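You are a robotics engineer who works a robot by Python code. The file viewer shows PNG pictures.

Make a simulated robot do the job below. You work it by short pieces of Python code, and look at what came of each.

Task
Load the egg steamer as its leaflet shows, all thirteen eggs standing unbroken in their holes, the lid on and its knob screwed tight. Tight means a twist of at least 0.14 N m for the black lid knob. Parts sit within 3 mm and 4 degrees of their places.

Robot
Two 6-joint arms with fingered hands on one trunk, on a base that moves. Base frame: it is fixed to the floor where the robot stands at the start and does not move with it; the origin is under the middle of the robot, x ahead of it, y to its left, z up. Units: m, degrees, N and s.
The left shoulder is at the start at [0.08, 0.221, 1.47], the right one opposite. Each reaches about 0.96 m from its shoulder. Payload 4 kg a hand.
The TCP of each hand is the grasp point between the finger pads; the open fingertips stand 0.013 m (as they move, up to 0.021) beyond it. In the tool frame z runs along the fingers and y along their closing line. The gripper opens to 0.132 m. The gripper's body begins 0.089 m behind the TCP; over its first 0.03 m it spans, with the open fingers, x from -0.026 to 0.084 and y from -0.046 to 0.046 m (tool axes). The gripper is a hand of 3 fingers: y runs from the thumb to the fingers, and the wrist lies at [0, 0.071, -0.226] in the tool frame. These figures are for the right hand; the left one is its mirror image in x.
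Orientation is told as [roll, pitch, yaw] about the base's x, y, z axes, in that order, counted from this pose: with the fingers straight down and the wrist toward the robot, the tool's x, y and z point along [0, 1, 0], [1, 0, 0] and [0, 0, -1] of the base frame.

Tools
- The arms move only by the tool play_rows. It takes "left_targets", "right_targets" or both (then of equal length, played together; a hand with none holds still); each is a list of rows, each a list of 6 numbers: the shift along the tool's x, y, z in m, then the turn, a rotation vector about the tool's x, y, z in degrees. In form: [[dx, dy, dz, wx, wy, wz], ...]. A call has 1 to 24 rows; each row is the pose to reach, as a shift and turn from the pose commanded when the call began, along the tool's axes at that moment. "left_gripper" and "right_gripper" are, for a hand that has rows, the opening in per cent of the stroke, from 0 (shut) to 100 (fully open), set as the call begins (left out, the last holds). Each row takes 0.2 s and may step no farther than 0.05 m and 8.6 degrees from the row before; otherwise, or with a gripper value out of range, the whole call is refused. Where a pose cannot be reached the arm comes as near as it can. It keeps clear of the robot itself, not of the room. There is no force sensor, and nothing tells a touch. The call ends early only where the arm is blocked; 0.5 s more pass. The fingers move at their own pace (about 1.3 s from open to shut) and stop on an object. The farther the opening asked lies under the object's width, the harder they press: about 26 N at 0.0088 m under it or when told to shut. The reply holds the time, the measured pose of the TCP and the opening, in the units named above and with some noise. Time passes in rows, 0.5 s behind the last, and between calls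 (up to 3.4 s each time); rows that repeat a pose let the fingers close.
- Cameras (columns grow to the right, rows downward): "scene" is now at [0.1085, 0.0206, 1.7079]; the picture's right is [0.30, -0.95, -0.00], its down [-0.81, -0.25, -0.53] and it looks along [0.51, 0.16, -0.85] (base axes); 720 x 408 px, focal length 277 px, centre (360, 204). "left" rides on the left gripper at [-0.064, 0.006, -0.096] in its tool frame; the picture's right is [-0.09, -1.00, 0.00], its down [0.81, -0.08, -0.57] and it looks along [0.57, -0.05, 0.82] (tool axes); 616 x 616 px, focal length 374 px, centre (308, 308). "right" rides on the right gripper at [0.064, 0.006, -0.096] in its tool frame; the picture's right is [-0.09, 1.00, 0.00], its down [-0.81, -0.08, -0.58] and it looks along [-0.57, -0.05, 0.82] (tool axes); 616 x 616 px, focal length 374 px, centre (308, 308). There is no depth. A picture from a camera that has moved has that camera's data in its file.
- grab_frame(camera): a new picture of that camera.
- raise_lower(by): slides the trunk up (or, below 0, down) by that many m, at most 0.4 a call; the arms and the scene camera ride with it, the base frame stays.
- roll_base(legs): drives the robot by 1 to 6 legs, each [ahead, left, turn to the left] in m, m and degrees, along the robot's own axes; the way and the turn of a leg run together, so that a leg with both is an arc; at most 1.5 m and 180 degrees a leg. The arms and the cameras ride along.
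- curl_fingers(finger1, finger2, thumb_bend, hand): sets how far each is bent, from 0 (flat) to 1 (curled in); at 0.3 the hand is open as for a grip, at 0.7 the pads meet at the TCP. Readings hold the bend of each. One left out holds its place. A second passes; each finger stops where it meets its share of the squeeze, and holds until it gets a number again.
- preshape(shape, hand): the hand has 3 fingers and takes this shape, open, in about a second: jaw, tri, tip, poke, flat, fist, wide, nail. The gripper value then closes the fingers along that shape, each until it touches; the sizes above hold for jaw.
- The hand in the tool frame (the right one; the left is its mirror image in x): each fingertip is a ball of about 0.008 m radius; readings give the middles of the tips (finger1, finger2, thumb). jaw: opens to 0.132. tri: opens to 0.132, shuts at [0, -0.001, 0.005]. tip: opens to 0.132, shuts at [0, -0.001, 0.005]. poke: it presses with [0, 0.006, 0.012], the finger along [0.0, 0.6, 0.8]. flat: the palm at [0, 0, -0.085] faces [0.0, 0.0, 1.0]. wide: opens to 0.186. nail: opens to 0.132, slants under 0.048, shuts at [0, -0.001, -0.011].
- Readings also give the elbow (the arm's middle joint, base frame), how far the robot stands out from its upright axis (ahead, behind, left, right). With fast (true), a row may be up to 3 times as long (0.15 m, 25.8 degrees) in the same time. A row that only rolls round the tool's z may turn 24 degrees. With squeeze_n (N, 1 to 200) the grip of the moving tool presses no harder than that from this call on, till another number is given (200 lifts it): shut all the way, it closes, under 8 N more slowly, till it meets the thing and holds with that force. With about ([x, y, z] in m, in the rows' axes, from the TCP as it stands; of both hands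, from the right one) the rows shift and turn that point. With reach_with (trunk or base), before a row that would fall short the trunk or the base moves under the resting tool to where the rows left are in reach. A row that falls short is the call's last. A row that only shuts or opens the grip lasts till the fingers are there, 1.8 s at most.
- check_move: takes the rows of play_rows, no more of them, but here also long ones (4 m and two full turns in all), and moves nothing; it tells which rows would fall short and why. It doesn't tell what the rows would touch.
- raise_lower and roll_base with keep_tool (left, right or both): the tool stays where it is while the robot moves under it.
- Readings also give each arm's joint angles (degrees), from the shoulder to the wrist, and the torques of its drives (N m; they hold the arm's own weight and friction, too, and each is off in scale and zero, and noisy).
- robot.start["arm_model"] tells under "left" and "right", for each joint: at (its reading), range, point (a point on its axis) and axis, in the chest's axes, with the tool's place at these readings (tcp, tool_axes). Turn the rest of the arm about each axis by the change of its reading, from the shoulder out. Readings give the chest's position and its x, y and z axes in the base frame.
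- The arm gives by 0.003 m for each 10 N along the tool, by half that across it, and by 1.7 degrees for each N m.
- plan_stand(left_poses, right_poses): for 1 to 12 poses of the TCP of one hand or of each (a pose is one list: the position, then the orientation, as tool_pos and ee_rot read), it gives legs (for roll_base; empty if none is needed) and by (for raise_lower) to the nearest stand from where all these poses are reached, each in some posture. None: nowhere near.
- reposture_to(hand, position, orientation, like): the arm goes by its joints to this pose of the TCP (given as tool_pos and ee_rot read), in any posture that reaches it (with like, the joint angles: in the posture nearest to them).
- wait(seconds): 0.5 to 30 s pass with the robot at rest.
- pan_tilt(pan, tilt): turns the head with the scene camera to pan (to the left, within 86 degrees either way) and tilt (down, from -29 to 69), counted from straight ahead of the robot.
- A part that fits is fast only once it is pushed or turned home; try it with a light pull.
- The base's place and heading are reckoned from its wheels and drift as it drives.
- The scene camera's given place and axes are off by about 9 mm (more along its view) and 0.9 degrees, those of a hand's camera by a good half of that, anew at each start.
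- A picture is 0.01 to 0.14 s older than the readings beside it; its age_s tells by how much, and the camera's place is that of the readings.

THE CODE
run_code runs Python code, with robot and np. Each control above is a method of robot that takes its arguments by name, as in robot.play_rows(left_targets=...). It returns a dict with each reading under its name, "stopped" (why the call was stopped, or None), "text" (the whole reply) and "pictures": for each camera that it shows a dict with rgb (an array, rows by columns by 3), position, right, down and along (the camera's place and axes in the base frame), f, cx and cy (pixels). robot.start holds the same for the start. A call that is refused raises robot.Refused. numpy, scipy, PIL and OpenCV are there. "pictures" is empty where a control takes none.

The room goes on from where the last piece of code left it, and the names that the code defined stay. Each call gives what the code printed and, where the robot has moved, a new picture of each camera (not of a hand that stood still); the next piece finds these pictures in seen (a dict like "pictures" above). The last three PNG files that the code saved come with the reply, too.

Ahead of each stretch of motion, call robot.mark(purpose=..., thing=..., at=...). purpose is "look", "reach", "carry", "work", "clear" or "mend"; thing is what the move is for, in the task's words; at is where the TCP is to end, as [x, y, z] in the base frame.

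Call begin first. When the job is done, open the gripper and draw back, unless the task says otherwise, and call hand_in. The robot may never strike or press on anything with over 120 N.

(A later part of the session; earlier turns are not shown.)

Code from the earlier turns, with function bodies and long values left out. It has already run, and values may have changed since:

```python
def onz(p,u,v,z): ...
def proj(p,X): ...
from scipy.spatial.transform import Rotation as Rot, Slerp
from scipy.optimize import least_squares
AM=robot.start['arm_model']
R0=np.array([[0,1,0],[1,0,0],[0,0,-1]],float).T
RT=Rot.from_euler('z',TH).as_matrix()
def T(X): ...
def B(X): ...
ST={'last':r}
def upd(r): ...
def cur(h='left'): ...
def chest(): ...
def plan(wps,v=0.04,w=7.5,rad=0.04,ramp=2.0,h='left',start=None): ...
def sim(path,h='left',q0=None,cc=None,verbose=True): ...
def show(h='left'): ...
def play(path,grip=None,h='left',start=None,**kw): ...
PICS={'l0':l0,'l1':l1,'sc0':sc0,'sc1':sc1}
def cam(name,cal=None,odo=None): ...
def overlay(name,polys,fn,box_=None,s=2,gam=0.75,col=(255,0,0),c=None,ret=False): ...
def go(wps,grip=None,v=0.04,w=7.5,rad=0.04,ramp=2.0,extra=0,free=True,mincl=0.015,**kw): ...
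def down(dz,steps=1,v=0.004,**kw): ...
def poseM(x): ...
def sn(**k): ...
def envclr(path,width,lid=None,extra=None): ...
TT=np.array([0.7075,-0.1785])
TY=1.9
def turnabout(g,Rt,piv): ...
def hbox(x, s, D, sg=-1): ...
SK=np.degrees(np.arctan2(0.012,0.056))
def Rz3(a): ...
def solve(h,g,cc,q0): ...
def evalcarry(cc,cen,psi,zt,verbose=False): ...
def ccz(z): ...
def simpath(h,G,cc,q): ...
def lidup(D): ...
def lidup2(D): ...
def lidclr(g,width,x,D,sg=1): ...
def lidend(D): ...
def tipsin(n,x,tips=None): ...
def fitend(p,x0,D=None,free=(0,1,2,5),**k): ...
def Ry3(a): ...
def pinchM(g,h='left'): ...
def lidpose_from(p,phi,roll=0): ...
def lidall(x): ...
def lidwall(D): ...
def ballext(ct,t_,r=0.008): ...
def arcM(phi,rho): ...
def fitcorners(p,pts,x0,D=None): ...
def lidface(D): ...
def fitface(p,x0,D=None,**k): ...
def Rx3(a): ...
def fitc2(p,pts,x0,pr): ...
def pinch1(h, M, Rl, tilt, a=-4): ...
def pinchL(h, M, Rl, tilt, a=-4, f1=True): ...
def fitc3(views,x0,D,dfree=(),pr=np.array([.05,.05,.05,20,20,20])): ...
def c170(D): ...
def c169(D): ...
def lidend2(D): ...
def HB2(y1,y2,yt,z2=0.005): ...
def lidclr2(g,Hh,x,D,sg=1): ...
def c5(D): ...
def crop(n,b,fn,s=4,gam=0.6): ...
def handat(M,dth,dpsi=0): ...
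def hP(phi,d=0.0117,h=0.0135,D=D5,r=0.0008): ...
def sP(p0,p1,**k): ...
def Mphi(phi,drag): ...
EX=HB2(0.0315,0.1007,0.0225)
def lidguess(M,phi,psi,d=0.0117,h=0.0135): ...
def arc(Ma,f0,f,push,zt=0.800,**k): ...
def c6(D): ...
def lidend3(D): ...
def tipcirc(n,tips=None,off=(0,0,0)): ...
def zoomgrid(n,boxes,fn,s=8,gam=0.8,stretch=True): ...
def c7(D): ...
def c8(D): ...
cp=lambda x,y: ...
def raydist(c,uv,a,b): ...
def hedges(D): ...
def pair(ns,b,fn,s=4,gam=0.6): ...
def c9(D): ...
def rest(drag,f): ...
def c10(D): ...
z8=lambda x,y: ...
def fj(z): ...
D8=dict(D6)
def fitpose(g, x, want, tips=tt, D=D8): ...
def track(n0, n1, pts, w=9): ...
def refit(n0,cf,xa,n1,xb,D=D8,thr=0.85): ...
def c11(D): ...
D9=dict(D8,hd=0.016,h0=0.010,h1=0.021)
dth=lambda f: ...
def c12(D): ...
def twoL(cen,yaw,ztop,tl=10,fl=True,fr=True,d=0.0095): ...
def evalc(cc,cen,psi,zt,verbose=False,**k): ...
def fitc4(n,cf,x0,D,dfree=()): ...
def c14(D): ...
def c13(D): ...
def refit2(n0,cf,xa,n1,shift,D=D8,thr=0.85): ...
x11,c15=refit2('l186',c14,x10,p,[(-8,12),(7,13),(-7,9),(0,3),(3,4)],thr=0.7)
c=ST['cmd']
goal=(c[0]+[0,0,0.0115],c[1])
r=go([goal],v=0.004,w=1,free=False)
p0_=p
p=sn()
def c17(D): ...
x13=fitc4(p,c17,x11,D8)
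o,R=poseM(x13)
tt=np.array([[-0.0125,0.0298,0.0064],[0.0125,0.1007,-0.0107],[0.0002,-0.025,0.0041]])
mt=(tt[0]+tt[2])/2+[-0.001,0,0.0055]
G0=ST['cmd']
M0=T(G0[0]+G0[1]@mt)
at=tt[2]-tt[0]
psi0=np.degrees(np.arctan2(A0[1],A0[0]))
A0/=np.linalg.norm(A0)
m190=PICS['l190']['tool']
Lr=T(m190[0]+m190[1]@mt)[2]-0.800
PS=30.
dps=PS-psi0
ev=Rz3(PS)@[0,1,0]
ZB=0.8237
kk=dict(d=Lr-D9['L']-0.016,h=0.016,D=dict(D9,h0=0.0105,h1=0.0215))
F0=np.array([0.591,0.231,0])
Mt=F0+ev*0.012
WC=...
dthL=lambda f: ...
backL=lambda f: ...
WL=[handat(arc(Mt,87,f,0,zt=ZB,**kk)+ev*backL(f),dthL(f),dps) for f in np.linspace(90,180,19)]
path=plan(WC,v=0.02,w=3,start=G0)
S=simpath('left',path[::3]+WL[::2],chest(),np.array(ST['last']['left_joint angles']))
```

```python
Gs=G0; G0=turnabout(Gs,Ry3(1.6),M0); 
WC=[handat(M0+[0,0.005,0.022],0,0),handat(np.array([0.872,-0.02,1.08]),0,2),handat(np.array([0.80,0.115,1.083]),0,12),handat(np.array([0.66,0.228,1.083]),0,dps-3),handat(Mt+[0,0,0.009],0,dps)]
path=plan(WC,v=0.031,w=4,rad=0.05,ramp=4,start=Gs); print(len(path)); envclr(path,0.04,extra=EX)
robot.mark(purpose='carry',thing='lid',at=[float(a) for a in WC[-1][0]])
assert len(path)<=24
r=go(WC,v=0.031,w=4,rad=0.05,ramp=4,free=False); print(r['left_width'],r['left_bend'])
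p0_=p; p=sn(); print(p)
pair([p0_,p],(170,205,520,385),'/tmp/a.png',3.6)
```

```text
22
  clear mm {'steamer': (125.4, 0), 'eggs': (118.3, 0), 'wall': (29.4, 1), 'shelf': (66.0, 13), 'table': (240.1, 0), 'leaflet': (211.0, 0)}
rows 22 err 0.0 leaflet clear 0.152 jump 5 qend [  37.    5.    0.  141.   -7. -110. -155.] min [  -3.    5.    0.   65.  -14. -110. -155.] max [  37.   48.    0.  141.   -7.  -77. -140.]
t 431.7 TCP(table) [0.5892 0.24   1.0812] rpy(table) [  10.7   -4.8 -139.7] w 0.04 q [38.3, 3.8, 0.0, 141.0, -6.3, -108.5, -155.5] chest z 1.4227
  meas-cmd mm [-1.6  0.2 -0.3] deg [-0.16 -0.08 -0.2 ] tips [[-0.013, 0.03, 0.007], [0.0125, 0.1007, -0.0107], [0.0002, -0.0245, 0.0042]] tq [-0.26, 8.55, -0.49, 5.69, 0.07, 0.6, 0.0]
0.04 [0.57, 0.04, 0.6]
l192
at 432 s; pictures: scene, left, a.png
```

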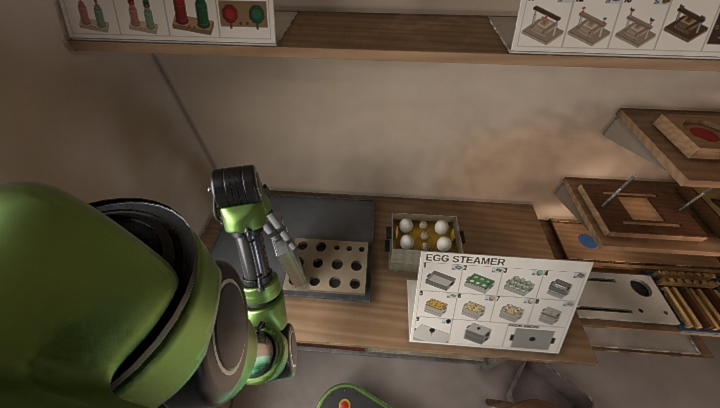

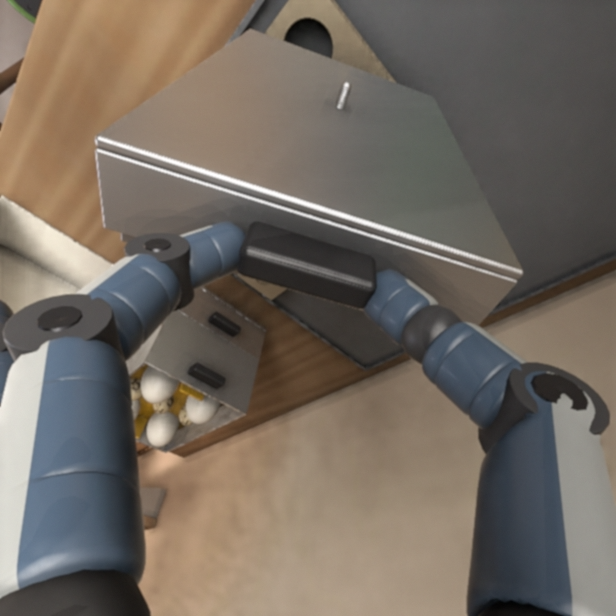

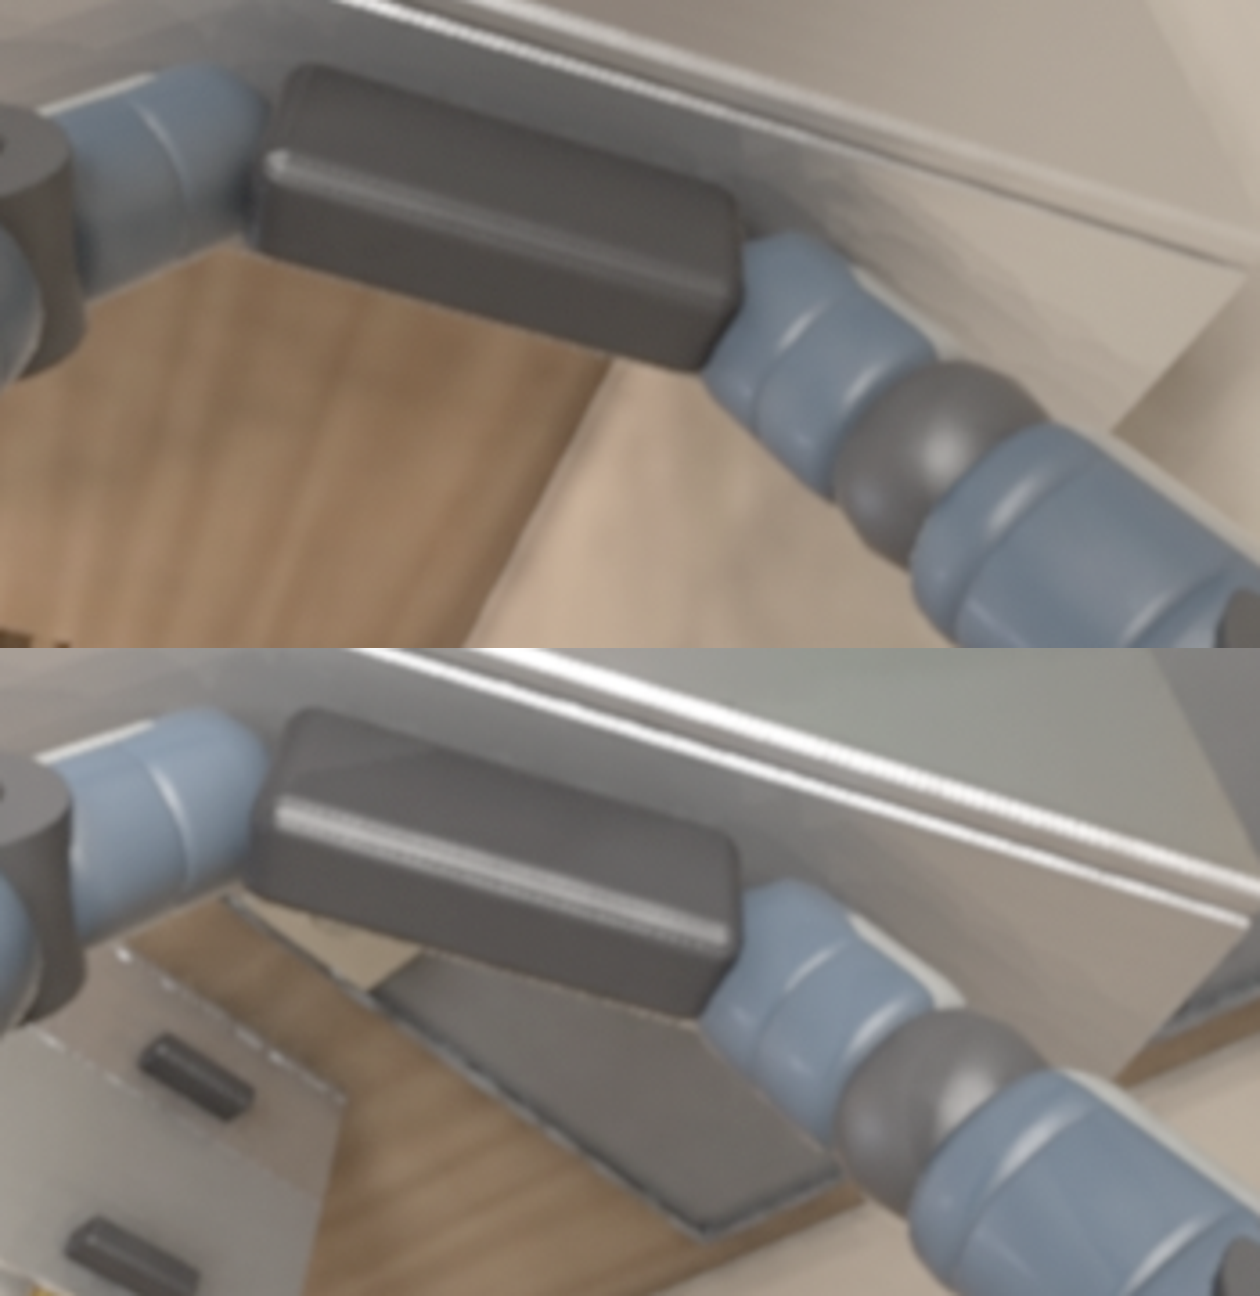

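```python
x14,c18=refit2('l191',c17,lidguess(Mt+[0,0,0.009],88,30,d=0.009,h=0.015),p,[(0,0)]*5,thr=0.3)
o,R=poseM(x14); ph=np.degrees(np.arctan2(R[2,1],R[2,2])); print(ph)
pushL=lambda f: np.interp(f,[88,100,115,140],[0.0015,0.0015,0.0005,0])
W7=[handat(Mt-[0,0,0.0015],0,dps)]+[handat(arc(Mt,88,f,pushL(f),zt=ZB,**kk),0,dps) for f in np.linspace(90,114,9)]
robot.mark(purpose='carry',thing='lid',at=[float(a) for a in WL[-1][0]])
path=plan([W7[0]],v=0.004,start=ST['cmd'])+plan(W7[1:],v=0.014,rad=0.005,ramp=2.5,start=W7[0]); print(sim(path))
r=play(path,start=ST['cmd']); print(T(cur()[0]-ST['cmd'][0])*1000,r['left_joint torques'],r['left_width'],r['left_bend'],r['left_fingertips'])
p0_=p; p=sn(); print(p)
x0=lidguess(T(PICS[p]['tool'][0]+PICS[p]['tool'][1]@mt),114,30,d=0.009,h=0.016)
overlay(p,hbox(x0,1,D8,1)+lidall(x0)[:-12],'/tmp/a.png',s=2,gam=0.6)
crop(p,(170,190,450,370),'/tmp/b.png',4.5)
```

```text
[[94.85, 137.3, 0.82], [534.6, 260.3, 0.52], [114.25, 219.7, 0.67], [252.75, 27.3, 0.78], [434.55, 96.3, 0.89]]
res [ 4.2 -4.9 -1.7  0.7 -3.6  5.5 -1.6  2.5  2.6 -3.4] [] o [0.5787 0.2543 0.9523] x [0.854 0.52  0.014] y [-0.035  0.031  0.999] phi 87.4
tips [[-27.8, 15.8, 17.0], [28.3, 15.6, 20.6]] foot [0.5911 0.2372 0.8305]
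87.42201022106126
rows 16 err 0.0 leaflet clear 0.28 jump 2 qend [  19.    7.    0.  132.  -18. -105. -143.] min [  19.    3.    0.  132.  -18. -109. -155.] max [  37.    7.    0.  141.   -7. -105. -143.]
(5.0993407828700446e-11, np.float64(0.2795280853421059), array([  19.4262,    6.724 ,    0.    ,  131.6471,  -17.6201, -104.8891, -142.5175]))
t 435.4 TCP(table) [0.6438 0.1501 1.0602] rpy(table) [  11.    -3.8 -139.8] w 0.0414 q [20.4, 5.9, 0.0, 132.8, -16.9, -103.9, -143.2] chest z 1.4223
[0.4465 1.2289 6.6655] [0.87, 4.53, -0.27, 1.27, -0.56, -1.03, -0.36] 0.0414 [0.61, 0.04, 0.57] [[-0.0123, 0.0237, 0.0058], [0.0125, 0.1007, -0.0107], [0.0008, -0.0329, 0.0057]]
l193
at 435 s; pictures: scene, left, a.png, b.png
```

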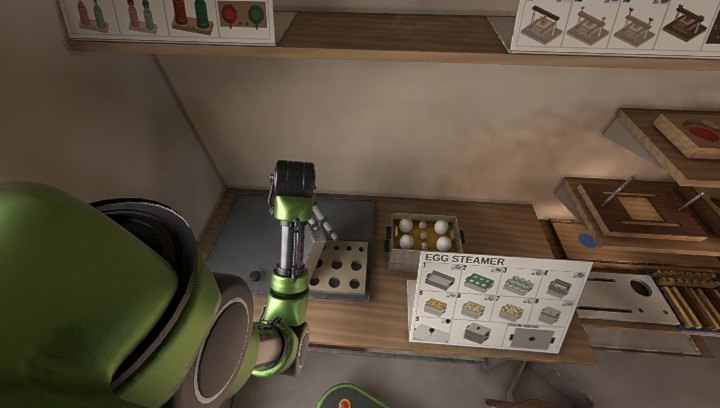

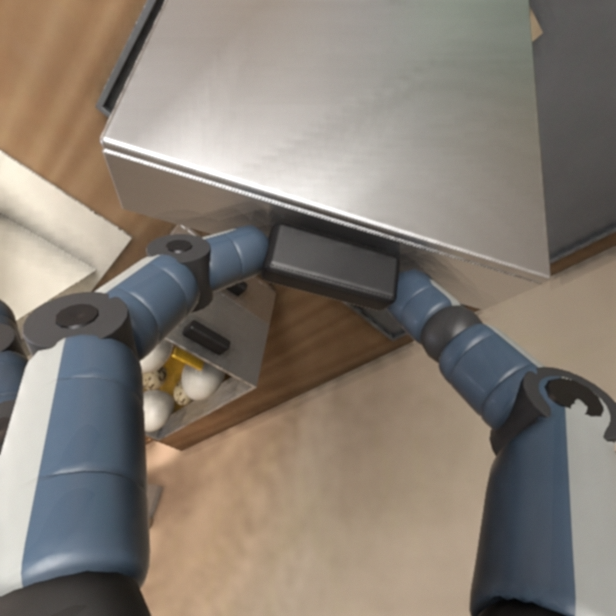

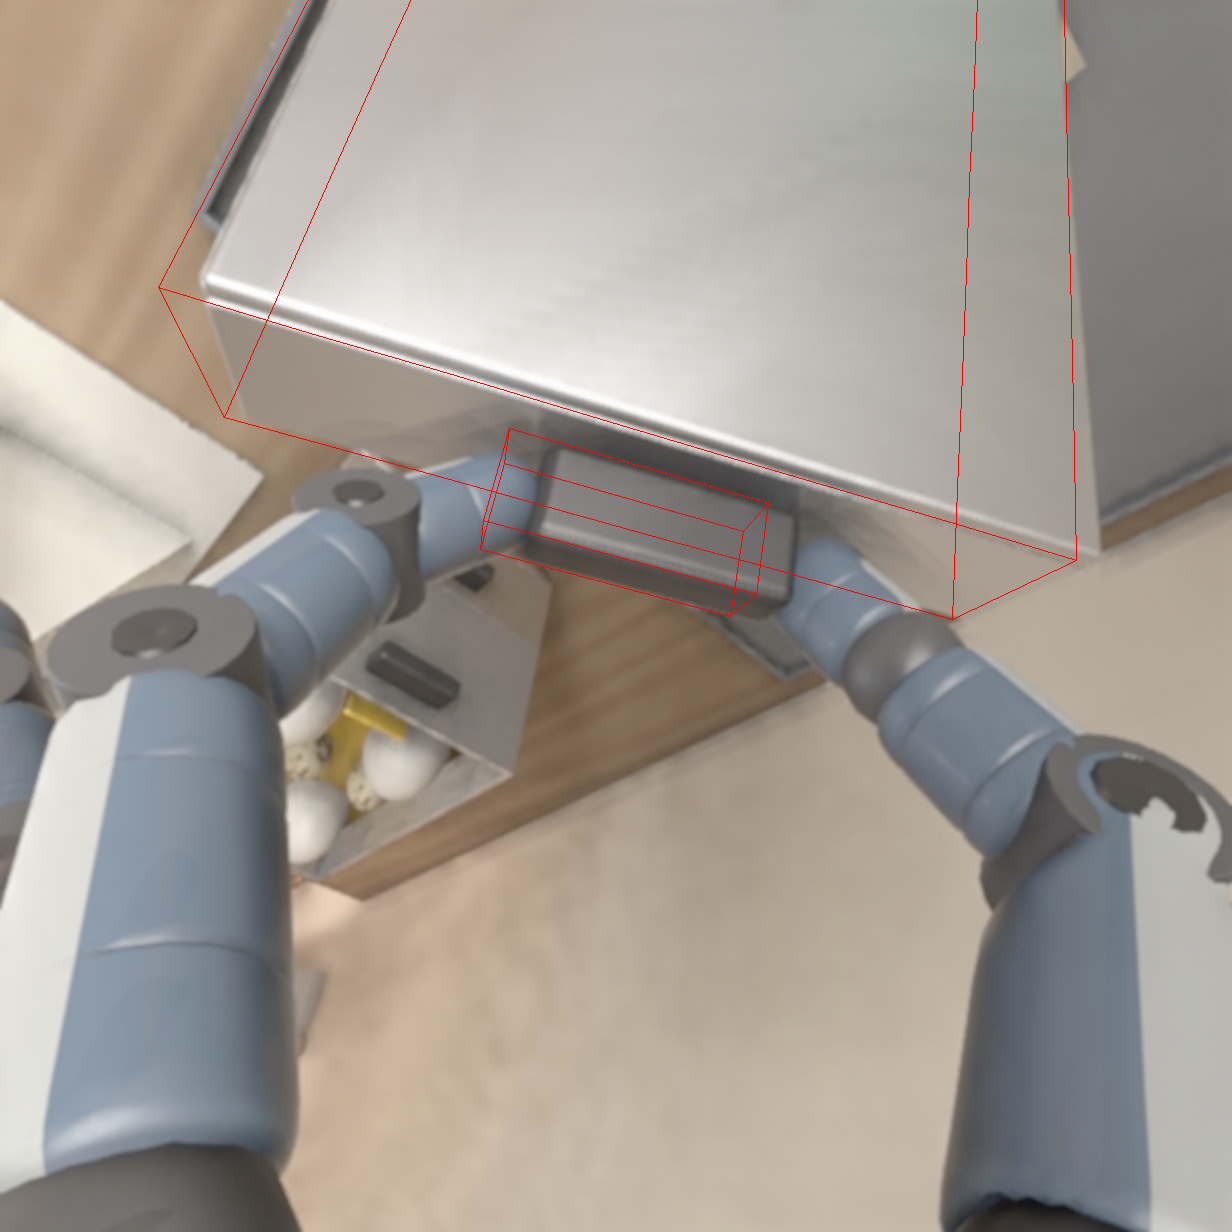

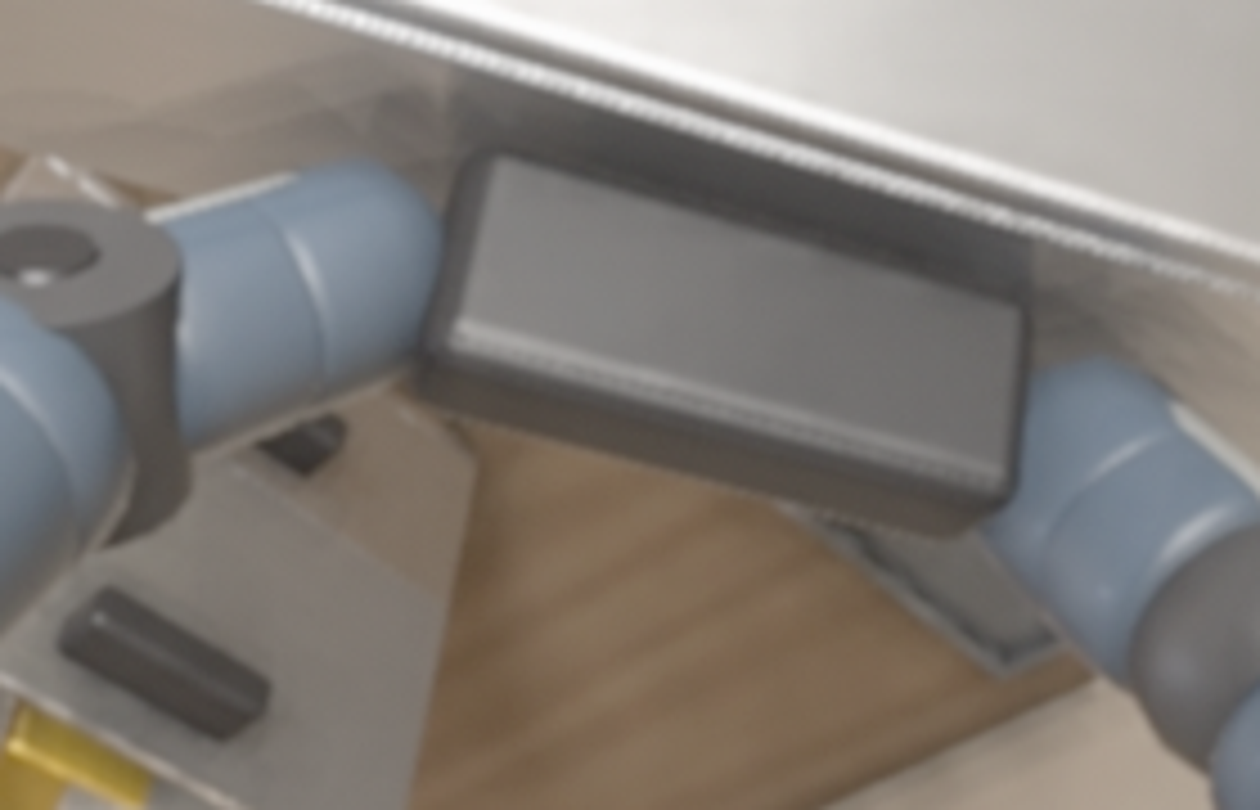

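```python
p=sn(free=False)
zoomgrid(p,[(90,120,140,220),(535,260,565,290),(460,290,500,325),(145,0,185,30),(510,0,550,30)],'/tmp/a.png',s=7)
def fitc5(n,cf,lines,x0,D=D8):
    o0,R0_=poseM(x0); c=cam(n)
    def f(z):
        o=o0+z[:3]; R=R0_@Rot.from_rotvec(np.radians(z[3:6])).as_matrix(); out=[proj(c,R@np.array(P)+o)-uv for P,uv in cf(D)]
        for a,b,uv in lines:
            A_,B_=proj(c,R@np.array(a)+o),proj(c,R@np.array(b)+o); t=(B_-A_)/np.linalg.norm(B_-A_); out.append([(np.array(uv)-A_)@[t[1],-t[0]]])
        return np.concatenate(out)
    s=least_squares(f,np.zeros(6),x_scale=[.001]*3+[1]*3); o=o0+s.x[:3]; R=R0_@Rot.from_rotvec(np.radians(s.x[3:6])).as_matrix()
    print('res',s.fun.round(1),'o',o.round(4),'x',R[:,0].round(3),'y',R[:,1].round(3),'phi',np.degrees(np.arctan2(R[2,1],R[2,2])).round(1))
    x=np.r_[o,Rot.from_matrix(R).as_euler('xyz',degrees=True)]
    print('tips',((tipsin(n,x)-[0,D['L']/2,0])*1000).round(1)[[0,2]].tolist(),'foot',[(o+R@[s_*0.0218,-D['L']/2-0.016,0.021]).round(4) for s_ in(-1,1)]); return x
w_,l_=D8['W']/2,D8['L']/2
c19=lambda D:[((-w_,l_,0),(100.5,138)),((w_,l_,0),(551,276.5)),((-w_,l_,D['H']),(123,208))]
x15=fitc5(p,c19,[((-w_,l_,0),(-w_,0,0),(163,3)),((w_,l_,0),(w_,0,0),(528.5,3))],x0)
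```

```text
res [-0.3  0.2  0.1  0.2  0.6 -0.4 -0.1 -0.2] o [0.6103 0.2069 0.9467] x [ 0.884  0.466 -0.044] y [ 0.216 -0.323  0.921] phi 112.7
tips [[-28.4, 13.9, 15.3], [29.7, 15.3, 15.2]] foot [array([0.5732, 0.219 , 0.8265]), array([0.6117, 0.2393, 0.8246])]
at 435 s; pictures: a.png
```

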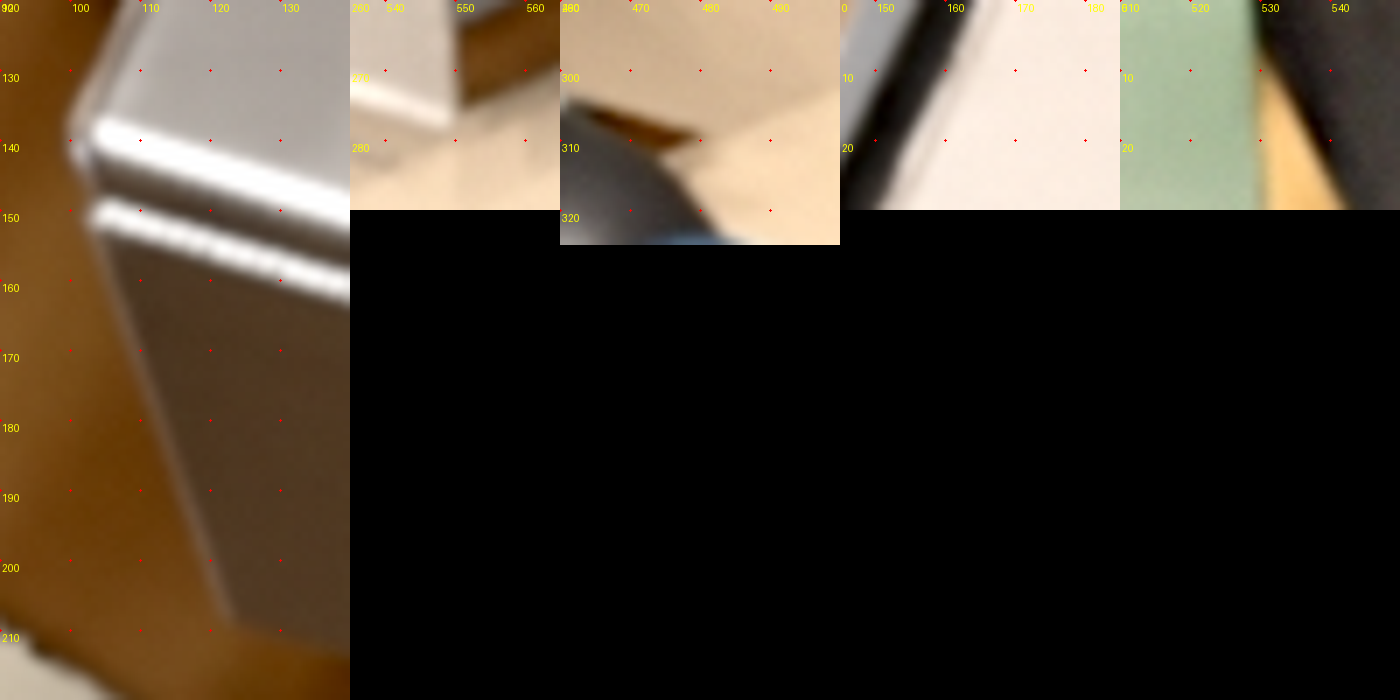

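```python
m=PICS[p]['tool']; c=ST['cmd']; Ma=T(m[0]+m[1]@mt); Mc=T(c[0]+c[1]@mt); kk2=dict(kk,d=0.0095,h=0.017)
za=Ma[2]-hP(112.7,**kk2); print(Ma,Mc,za)
off=Mc-Ma
def Mlay(f):
    M=arc(Ma,112.7,f,0,zt=np.interp(f,[112.7,140],[za,0.8245]),**kk2)+ev*backL(f)*0.95
    return M+off*np.interp(f,[112.7,122,135],[1,0.2,0])
W8=[handat(Mlay(f),dthL(f),dps) for f in np.linspace(112.7,176,17)[1:]]
print([Mlay(f).round(4).tolist() for f in (116,122,135,150,176,180)]); envclr(W8,0.04,extra=EX)
r=go(W8,v=0.015,w=3.5,rad=0.005,ramp=3,free=False); print(r['left_width'],r['left_bend'])
p=sn(); print(p)
x0=lidguess(T(PICS[p]['tool'][0]+PICS[p]['tool'][1]@mt),176,30,d=0.010,h=0.017)
overlay(p,hbox(x0,1,D8,1)+lidall(x0)[:-12],'/tmp/a.png',s=2,gam=0.6)
```

```text
[0.6375 0.151  1.0478] [0.6375 0.1505 1.0419] 0.8259759037341085
[[0.6438, 0.1397, 1.0379], [0.6548, 0.1209, 1.0289], [0.6763, 0.0838, 0.9965], [0.6921, 0.0564, 0.954], [0.6917, 0.0572, 0.8627], [0.6927, 0.0553, 0.8475]]
  clear mm {'steamer': (37.3, 15), 'eggs': (66.5, 15), 'wall': (196.9, 15), 'shelf': (112.0, 0), 'table': (46.7, 15), 'leaflet': (99.4, 15)}
rows 21 err 0.0 leaflet clear 0.083 jump 5 qend [  -4.   21.    0.   75.  -47.  -95. -125.] min [  -4.    7.    0.   75.  -47. -105. -142.] max [  19.   21.    0.  131.  -18.  -95. -125.]
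t 440.1 TCP(table) [0.7004 0.0498 0.8698] rpy(table) [ -22.7    1.8 -138.5] w 0.0414 q [-4.0, 19.8, 0.0, 75.6, -46.9, -94.5, -124.9] chest z 1.4225
  meas-cmd mm [-0.  -0.7 -0.1] deg [-0.17 -0.03  0.12] tips [[-0.0115, 0.0261, 0.0067], [0.0125, 0.1007, -0.0107], [0.0001, -0.0288, 0.0061]] tq [-1.3, 15.57, -0.46, 6.56, -0.66, -0.15, -0.1]
0.0414 [0.59, 0.04, 0.6]
l195
at 440 s; pictures: scene, left, a.png
```

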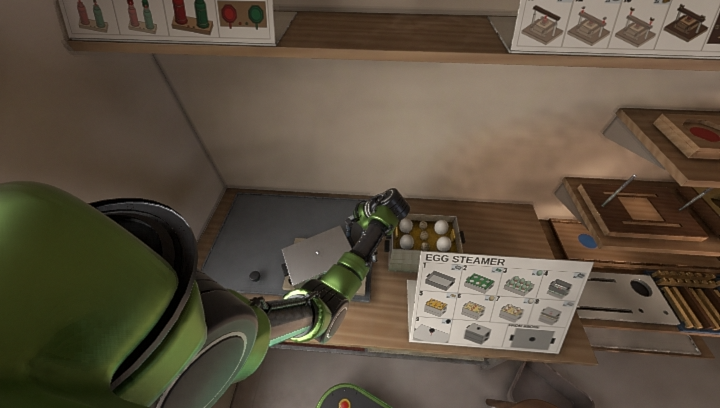

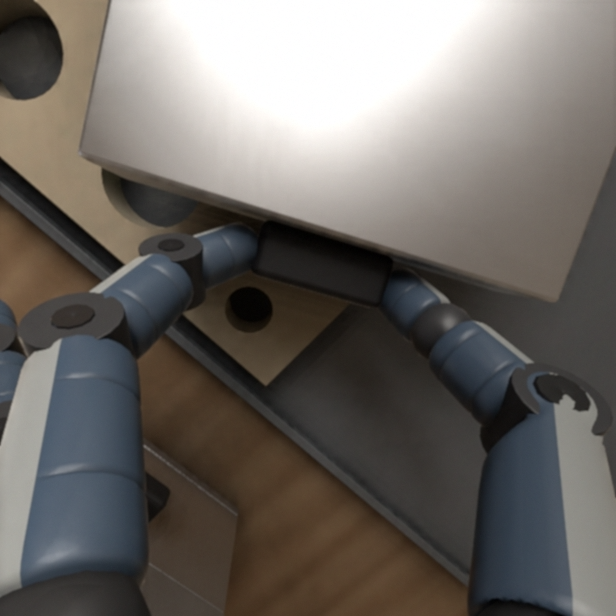

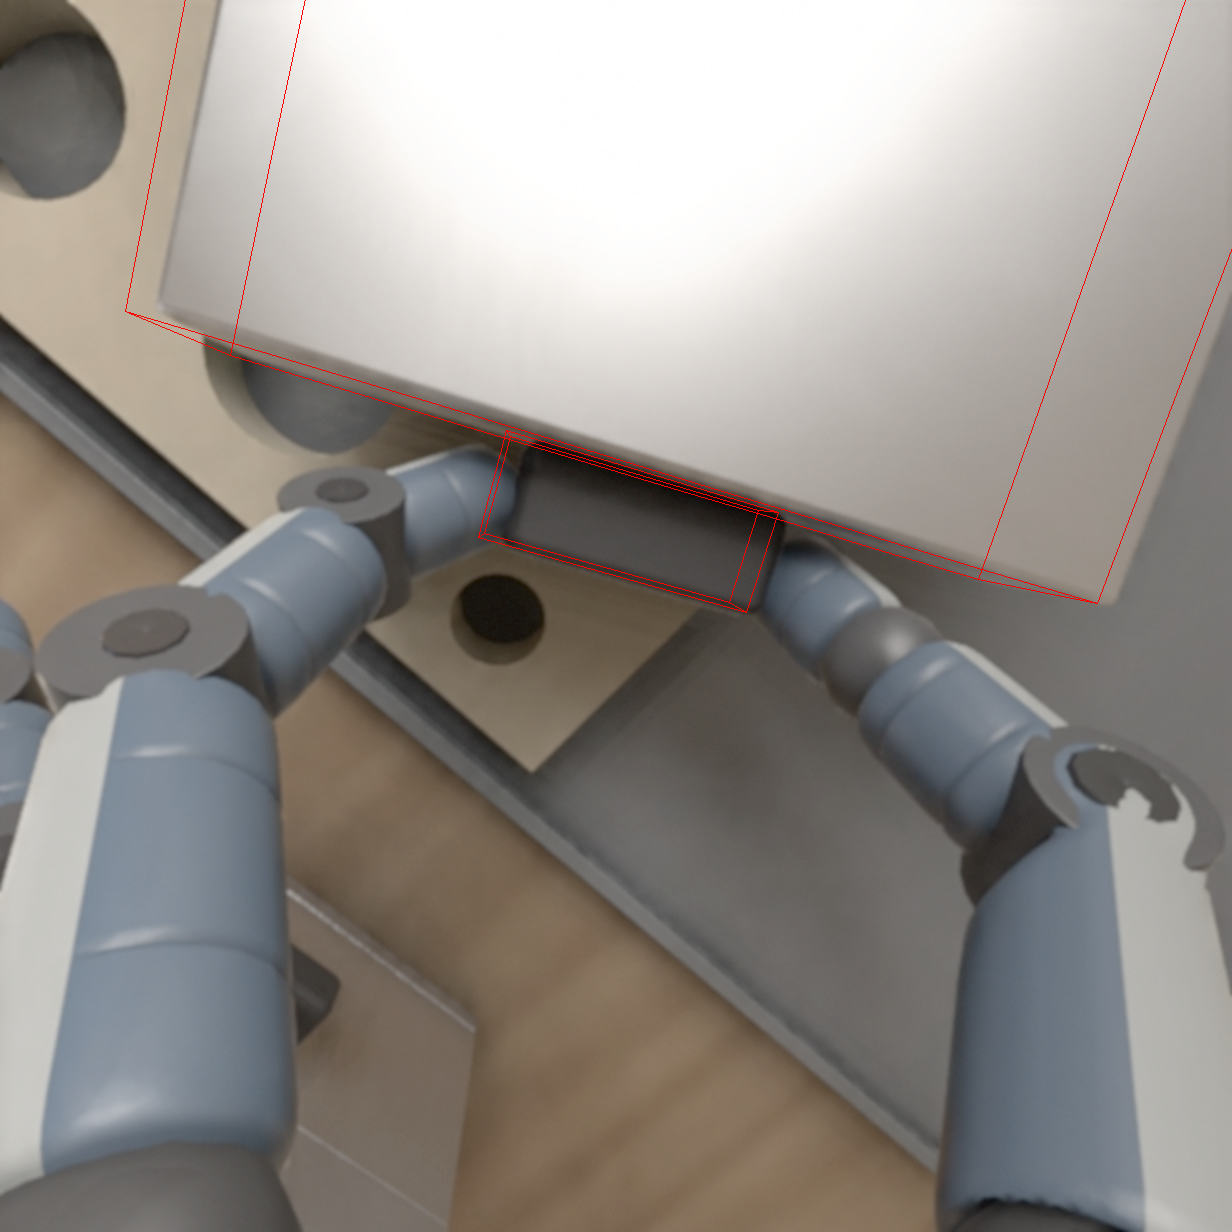

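```python
zoomgrid(p,[(65,135,105,175),(540,280,580,320),(90,0,130,30),(585,135,616,175)],'/tmp/a.png',s=8)
c20=lambda D:[((-w_,l_,0),(79.5,152.5)),((w_,l_,0),(557,302.5))]
x16=fitc5(p,c20,[((-w_,l_,0),(-w_,0,0),(108,3)),((w_,l_,0),(w_,0,0),(612,157))],x0)
o,R=poseM(x16); print([(o+R@[a*(w_-0.0036),b*(l_-0.0036),0.040]).round(4).tolist() for b in(1,-1) for a in(-1,1)])
```

```text
res [-0. -0.  0.  0.  0.  0.] o [0.6408 0.1653 0.8749] x [ 0.856  0.486 -0.175] y [ 0.503 -0.861  0.071] phi 175.9
tips [[-31.5, 13.4, 22.3], [24.1, 13.3, 14.6]] foot [array([0.558 , 0.2573, 0.8494]), array([0.5954, 0.2785, 0.8418])]
[[0.63, 0.0378, 0.8548], [0.7459, 0.1035, 0.831], [0.5264, 0.2153, 0.8402], [0.6423, 0.281, 0.8165]]
at 440 s; pictures: a.png
```

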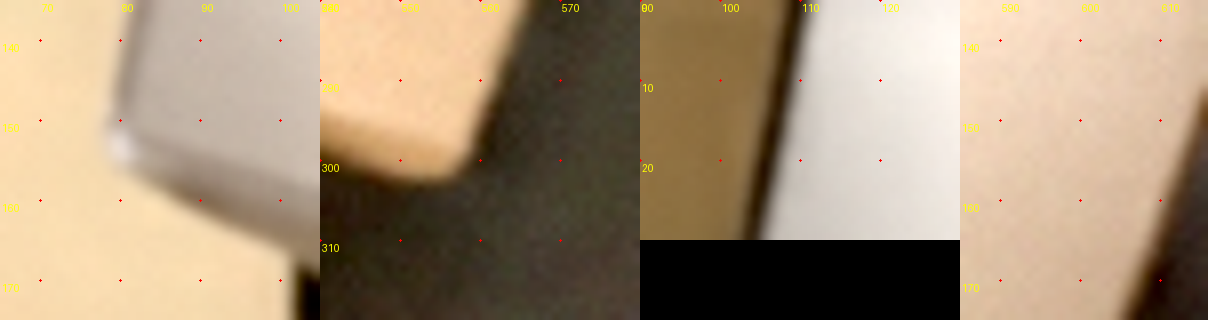

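```python
W9=[handat(Mlay(f),dthL(f),dps) for f in (178,180)]; W9[-1]=(W9[-1][0]-[0,0,0.0005],W9[-1][1])
r=go(W9,v=0.005,w=1.5,rad=0.002,free=False); print(r['left_width'],r['left_bend'])
p0_=p; p=sn(); print(p)
pair([p0_,p],(60,120,580,380),'/tmp/a.png',2.4)
```

```text
rows 6 err 0.0 leaflet clear 0.075 jump 2 qend [  -5.   24.    0.   66.  -49.  -94. -123.] min [  -5.   21.    0.   66.  -49.  -95. -125.] max [  -4.   24.    0.   74.  -47.  -94. -123.]
t 441.6 TCP(table) [0.7    0.0494 0.854 ] rpy(table) [ -26.5    2.9 -138.7] w 0.0414 q [-5.1, 22.4, 0.0, 67.6, -49.1, -93.9, -122.7] chest z 1.4225
  meas-cmd mm [-1.7  1.1  0.5] deg [-0.05 -0.35  0.07] tips [[-0.0115, 0.0261, 0.0067], [0.0125, 0.1007, -0.0107], [0.0001, -0.0288, 0.0061]] tq [-1.15, 16.24, -0.49, 6.27, -0.69, -0.13, -0.11]
0.0414 [0.59, 0.04, 0.6]
l196
at 442 s; pictures: scene, left, a.png
```

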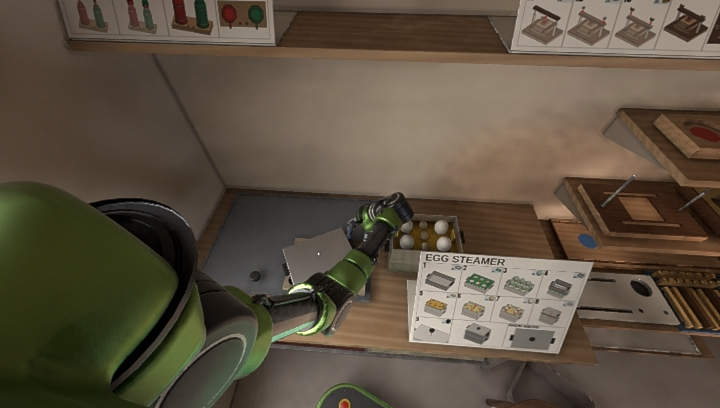

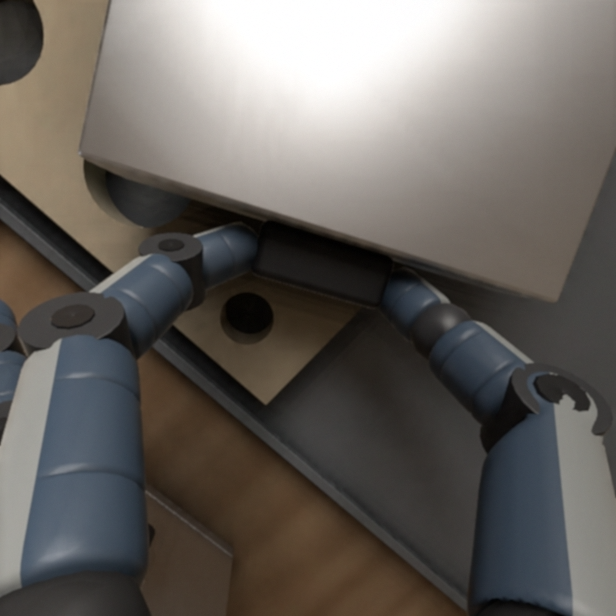

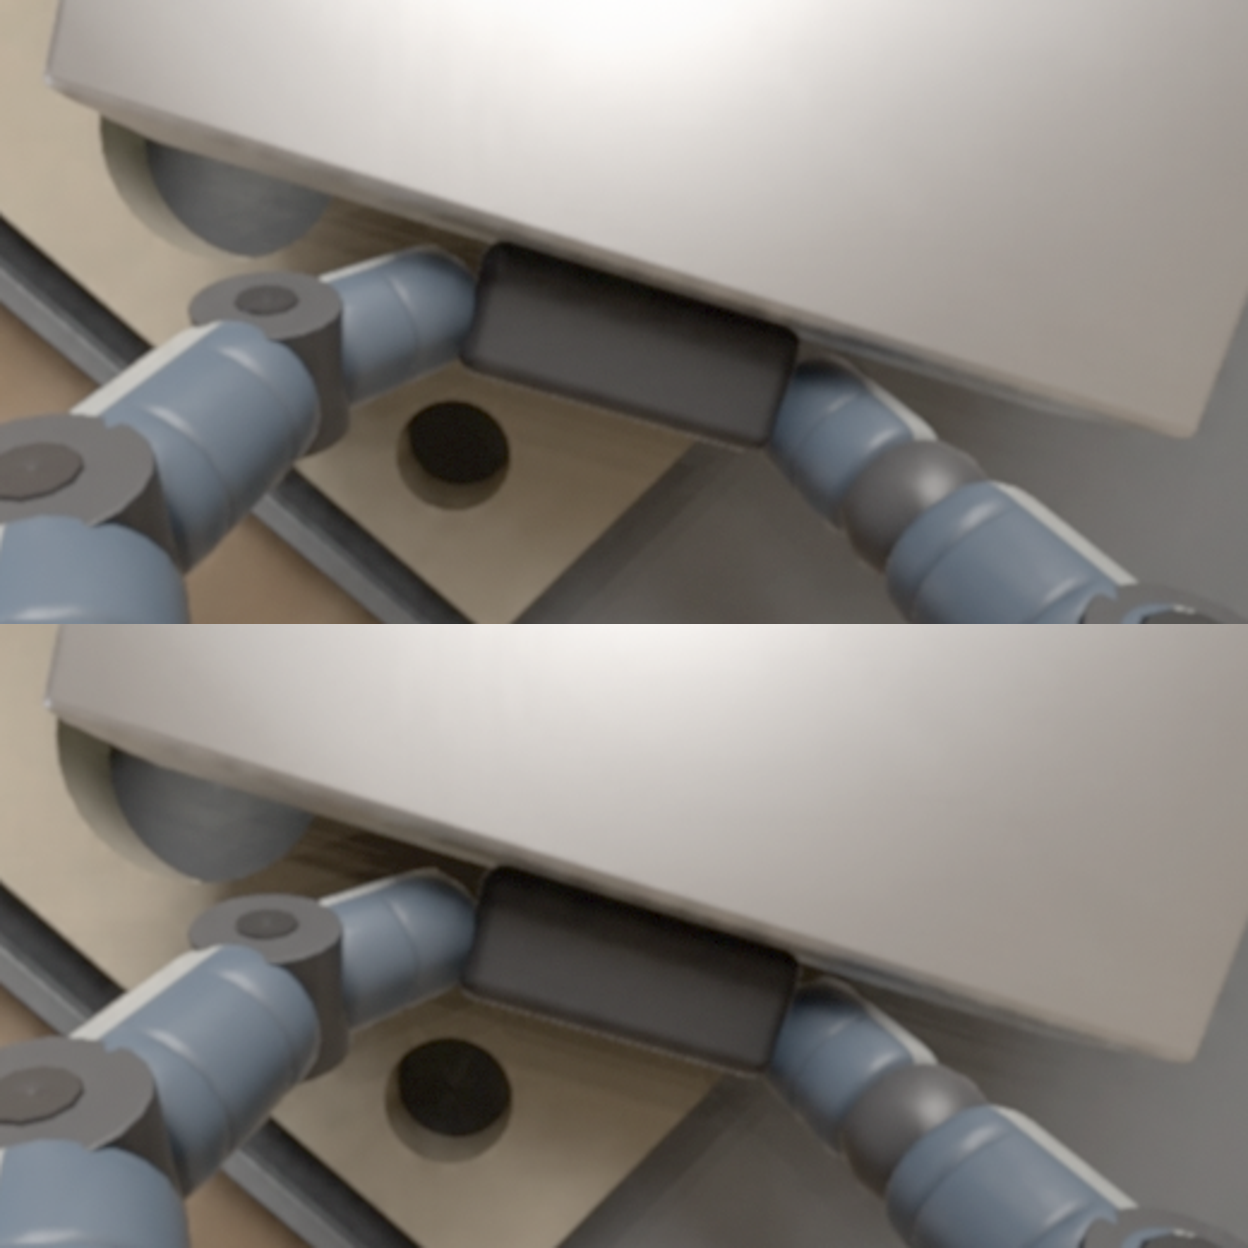

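```python
r=down(0.002,v=0.002)
p0_=p; p=sn(); print(p)
pair([p0_,p],(60,120,580,380),'/tmp/a.png',2.4)
```

```text
rows 4 err 0.0 leaflet clear 0.075 jump 1 qend [  -5.   24.    0.   66.  -49.  -94. -123.] min [  -5.   24.    0.   66.  -49.  -94. -123.] max [  -5.   24.    0.   66.  -49.  -94. -123.]
t 442.7 TCP(table) [0.7006 0.0492 0.852 ] rpy(table) [ -26.6    2.9 -138.7] w 0.0414 q [-5.1, 22.6, 0.0, 67.2, -49.2, -93.7, -122.4] chest z 1.4226
  meas-cmd mm [-1.1  0.9  0.5] deg [ 0.02 -0.28  0.07] tips [[-0.0115, 0.0261, 0.0067], [0.0125, 0.1007, -0.0107], [0.0001, -0.0288, 0.0061]] tq [-1.21, 14.8, -0.34, 5.48, -0.27, 0.22, 0.11]
l197
at 443 s; pictures: scene, a.png
```

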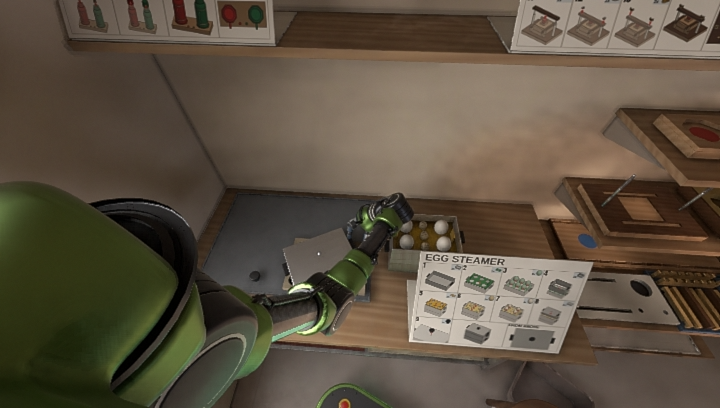

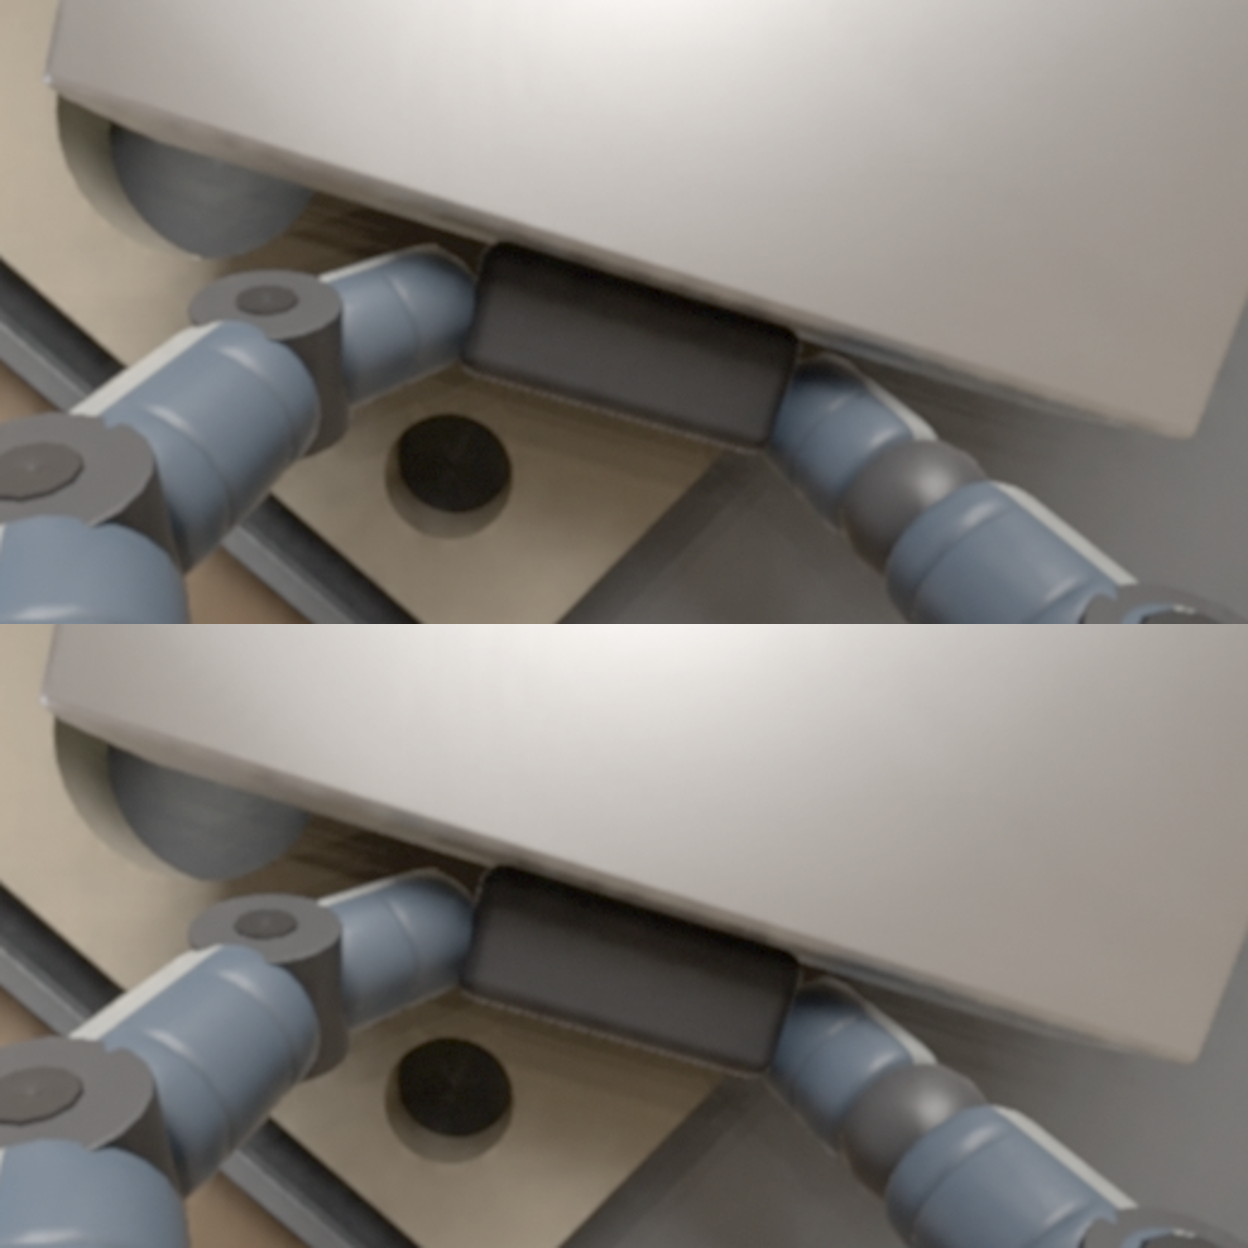

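```python
xL=fitc5(p,lambda D:[((-w_,l_,0),(78.3,152.3)),((w_,l_,0),(558.5,303))],[],lidguess(T(PICS[p]['tool'][0]+PICS[p]['tool'][1]@mt),179.9,30,d=0.010,h=0.017))  if False else None
c_=cam(p); ZL=0.8237+0.040; a_=onz(c_,78.3,152.3,ZL); b_=onz(c_,558.5,303,ZL); print(a_,b_,np.linalg.norm(a_-b_)); ex=(b_-a_)/np.linalg.norm(b_-a_); psiL=np.degrees(np.arctan2(ex[1],ex[0])); cenL=((a_+b_)/2+Rz3(psiL)@[0,D8['L']/2,0])[:2]; print(psiL,cenL)
print(np.array(AM['right']['range']),np.array(AM['left']['range']))
def pinch3(h,M,Rl,tilt,f1,a=-2.0):
    sg=1 if h=='left' else -1; s1=-sg if f1 else sg
    R=Rl@Rz3(180)@R0@Rot.from_euler('y',tilt,degrees=True).as_matrix()@Rx3(a)@Rz3(s1*SK); m=np.array([s1*0.006-sg*0.001,0.0015,0.009])
    return B(M)-RT@R@m,RT@R
def two3(cen,yaw,ztop,tl=10,tr=8,d=0.0098,h=0.017):
    Rl=Rz3(yaw); o=np.r_[cen,ztop-h]; pd=D8['L']/2+d
    return pinch3('left',o+Rl@[0,pd,0],Rl,tl,True),pinch3('right',o-Rl@[0,pd,0],Rl,-tr,False)
for cz,zt,cen,psi in ((1.42,ZL+0.11,cenL,psiL),(1.34,ZL+0.03,cenL,psiL),(1.34,ZL,cenL,psiL),(1.36,ZL,cenL,psiL),(1.43,ZL+0.09,cenL,psiL),(1.43,1.012,cenL,psiL),(1.43,1.012,(cenL+TT)/2,(psiL+TY)/2),(1.43,1.012,TT,TY),(1.43,0.974,TT,TY),(1.40,0.974,TT,TY),(1.46,0.974,TT,TY)):
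    gl,gr=two3(cen,psi,zt); ql,el,cl=solve('left',gl,ccz(cz),[0,20,0,90,-10,-70,-160]); qr,er,cr=solve('right',gr,ccz(cz),[0,30,0,70,20,-70,160])
    print(cz,round(zt,3),np.round(cen,3),'L',ql.round(0),round(el,1),round(cl,3),'R',qr.round(0),round(er,1),round(cr,3))
```

```text
[0.628  0.0323 0.8637] [0.7506 0.1014 0.8637] 0.14070188767869238
29.44079077106049 [0.6369 0.1597]
[[-107.  107.]
 [ -66.  124.]
 [   0.    0.]
 [   2.  147.]
 [-164.  164.]
 [-115.  115.]
 [-172.  172.]] [[-107.  107.]
 [ -66.  124.]
 [   0.    0.]
 [   2.  147.]
 [-164.  164.]
 [-115.  115.]
 [-172.  172.]]
1.42 0.974 [0.637 0.16 ] L [  40.   -8.    0.  131.   -6.  -87. -155.] 0.0 0.346 R [-44.  46.   0.  52.  21. -63. 159.] 0.0 0.093
1.34 0.894 [0.637 0.16 ] L [  40.   -8.    0.  131.   -6.  -87. -155.] 0.0 0.321 R [-44.  46.   0.  52.  21. -63. 159.] 0.0 0.043
1.34 0.864 [0.637 0.16 ] L [  40.  -10.    0.  127.   -6.  -81. -155.] 0.0 0.325 R [-44.  46.   0.  46.  22. -58. 157.] 0.0 0.038
1.36 0.864 [0.637 0.16 ] L [  40.  -11.    0.  125.   -7.  -77. -154.] 0.0 0.329 R [-44.  47.   0.  42.  23. -54. 155.] 0.0 0.04
1.43 0.954 [0.637 0.16 ] L [  40.  -10.    0.  127.   -6.  -81. -155.] 0.0 0.348 R [-44.  46.   0.  46.  22. -58. 157.] 0.0 0.088
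1.43 1.012 [0.637 0.16 ] L [  40.   -5.    0.  134.   -6.  -92. -156.] 0.0 0.347 R [-44.  46.   0.  56.  20. -67. 161.] 0.0 0.114
1.43 1.012 [ 0.672 -0.009] L [  13.    2.    0.  126.  -14.  -93. -146.] 0.0 0.222 R [-28.  37.   0.  73.  20. -75. 162.] 0.0 0.084
1.43 1.012 [ 0.708 -0.178] L [  -5.   17.    0.  106.  -16.  -89. -141.] 0.0 0.124 R [-12.  36.   0.  73.  22. -76. 161.] 0.0 0.085
1.43 0.974 [ 0.708 -0.178] L [  -5.   15.    0.  103.  -16.  -84. -140.] 0.0 0.116 R [-12.  35.   0.  69.  22. -70. 158.] 0.0 0.061
1.4 0.974 [ 0.708 -0.178] L [  -5.   16.    0.  105.  -16.  -88. -141.] 0.0 0.115 R [-12.  36.   0.  73.  22. -74. 160.] 0.0 0.052
1.46 0.974 [ 0.708 -0.178] L [  -5.   13.    0.   99.  -17.  -79. -138.] 0.0 0.116 R [-12.  35.   0.  65.  23. -66. 156.] 0.0 0.07
at 443 s; pictures: none, as the robot has not moved
```

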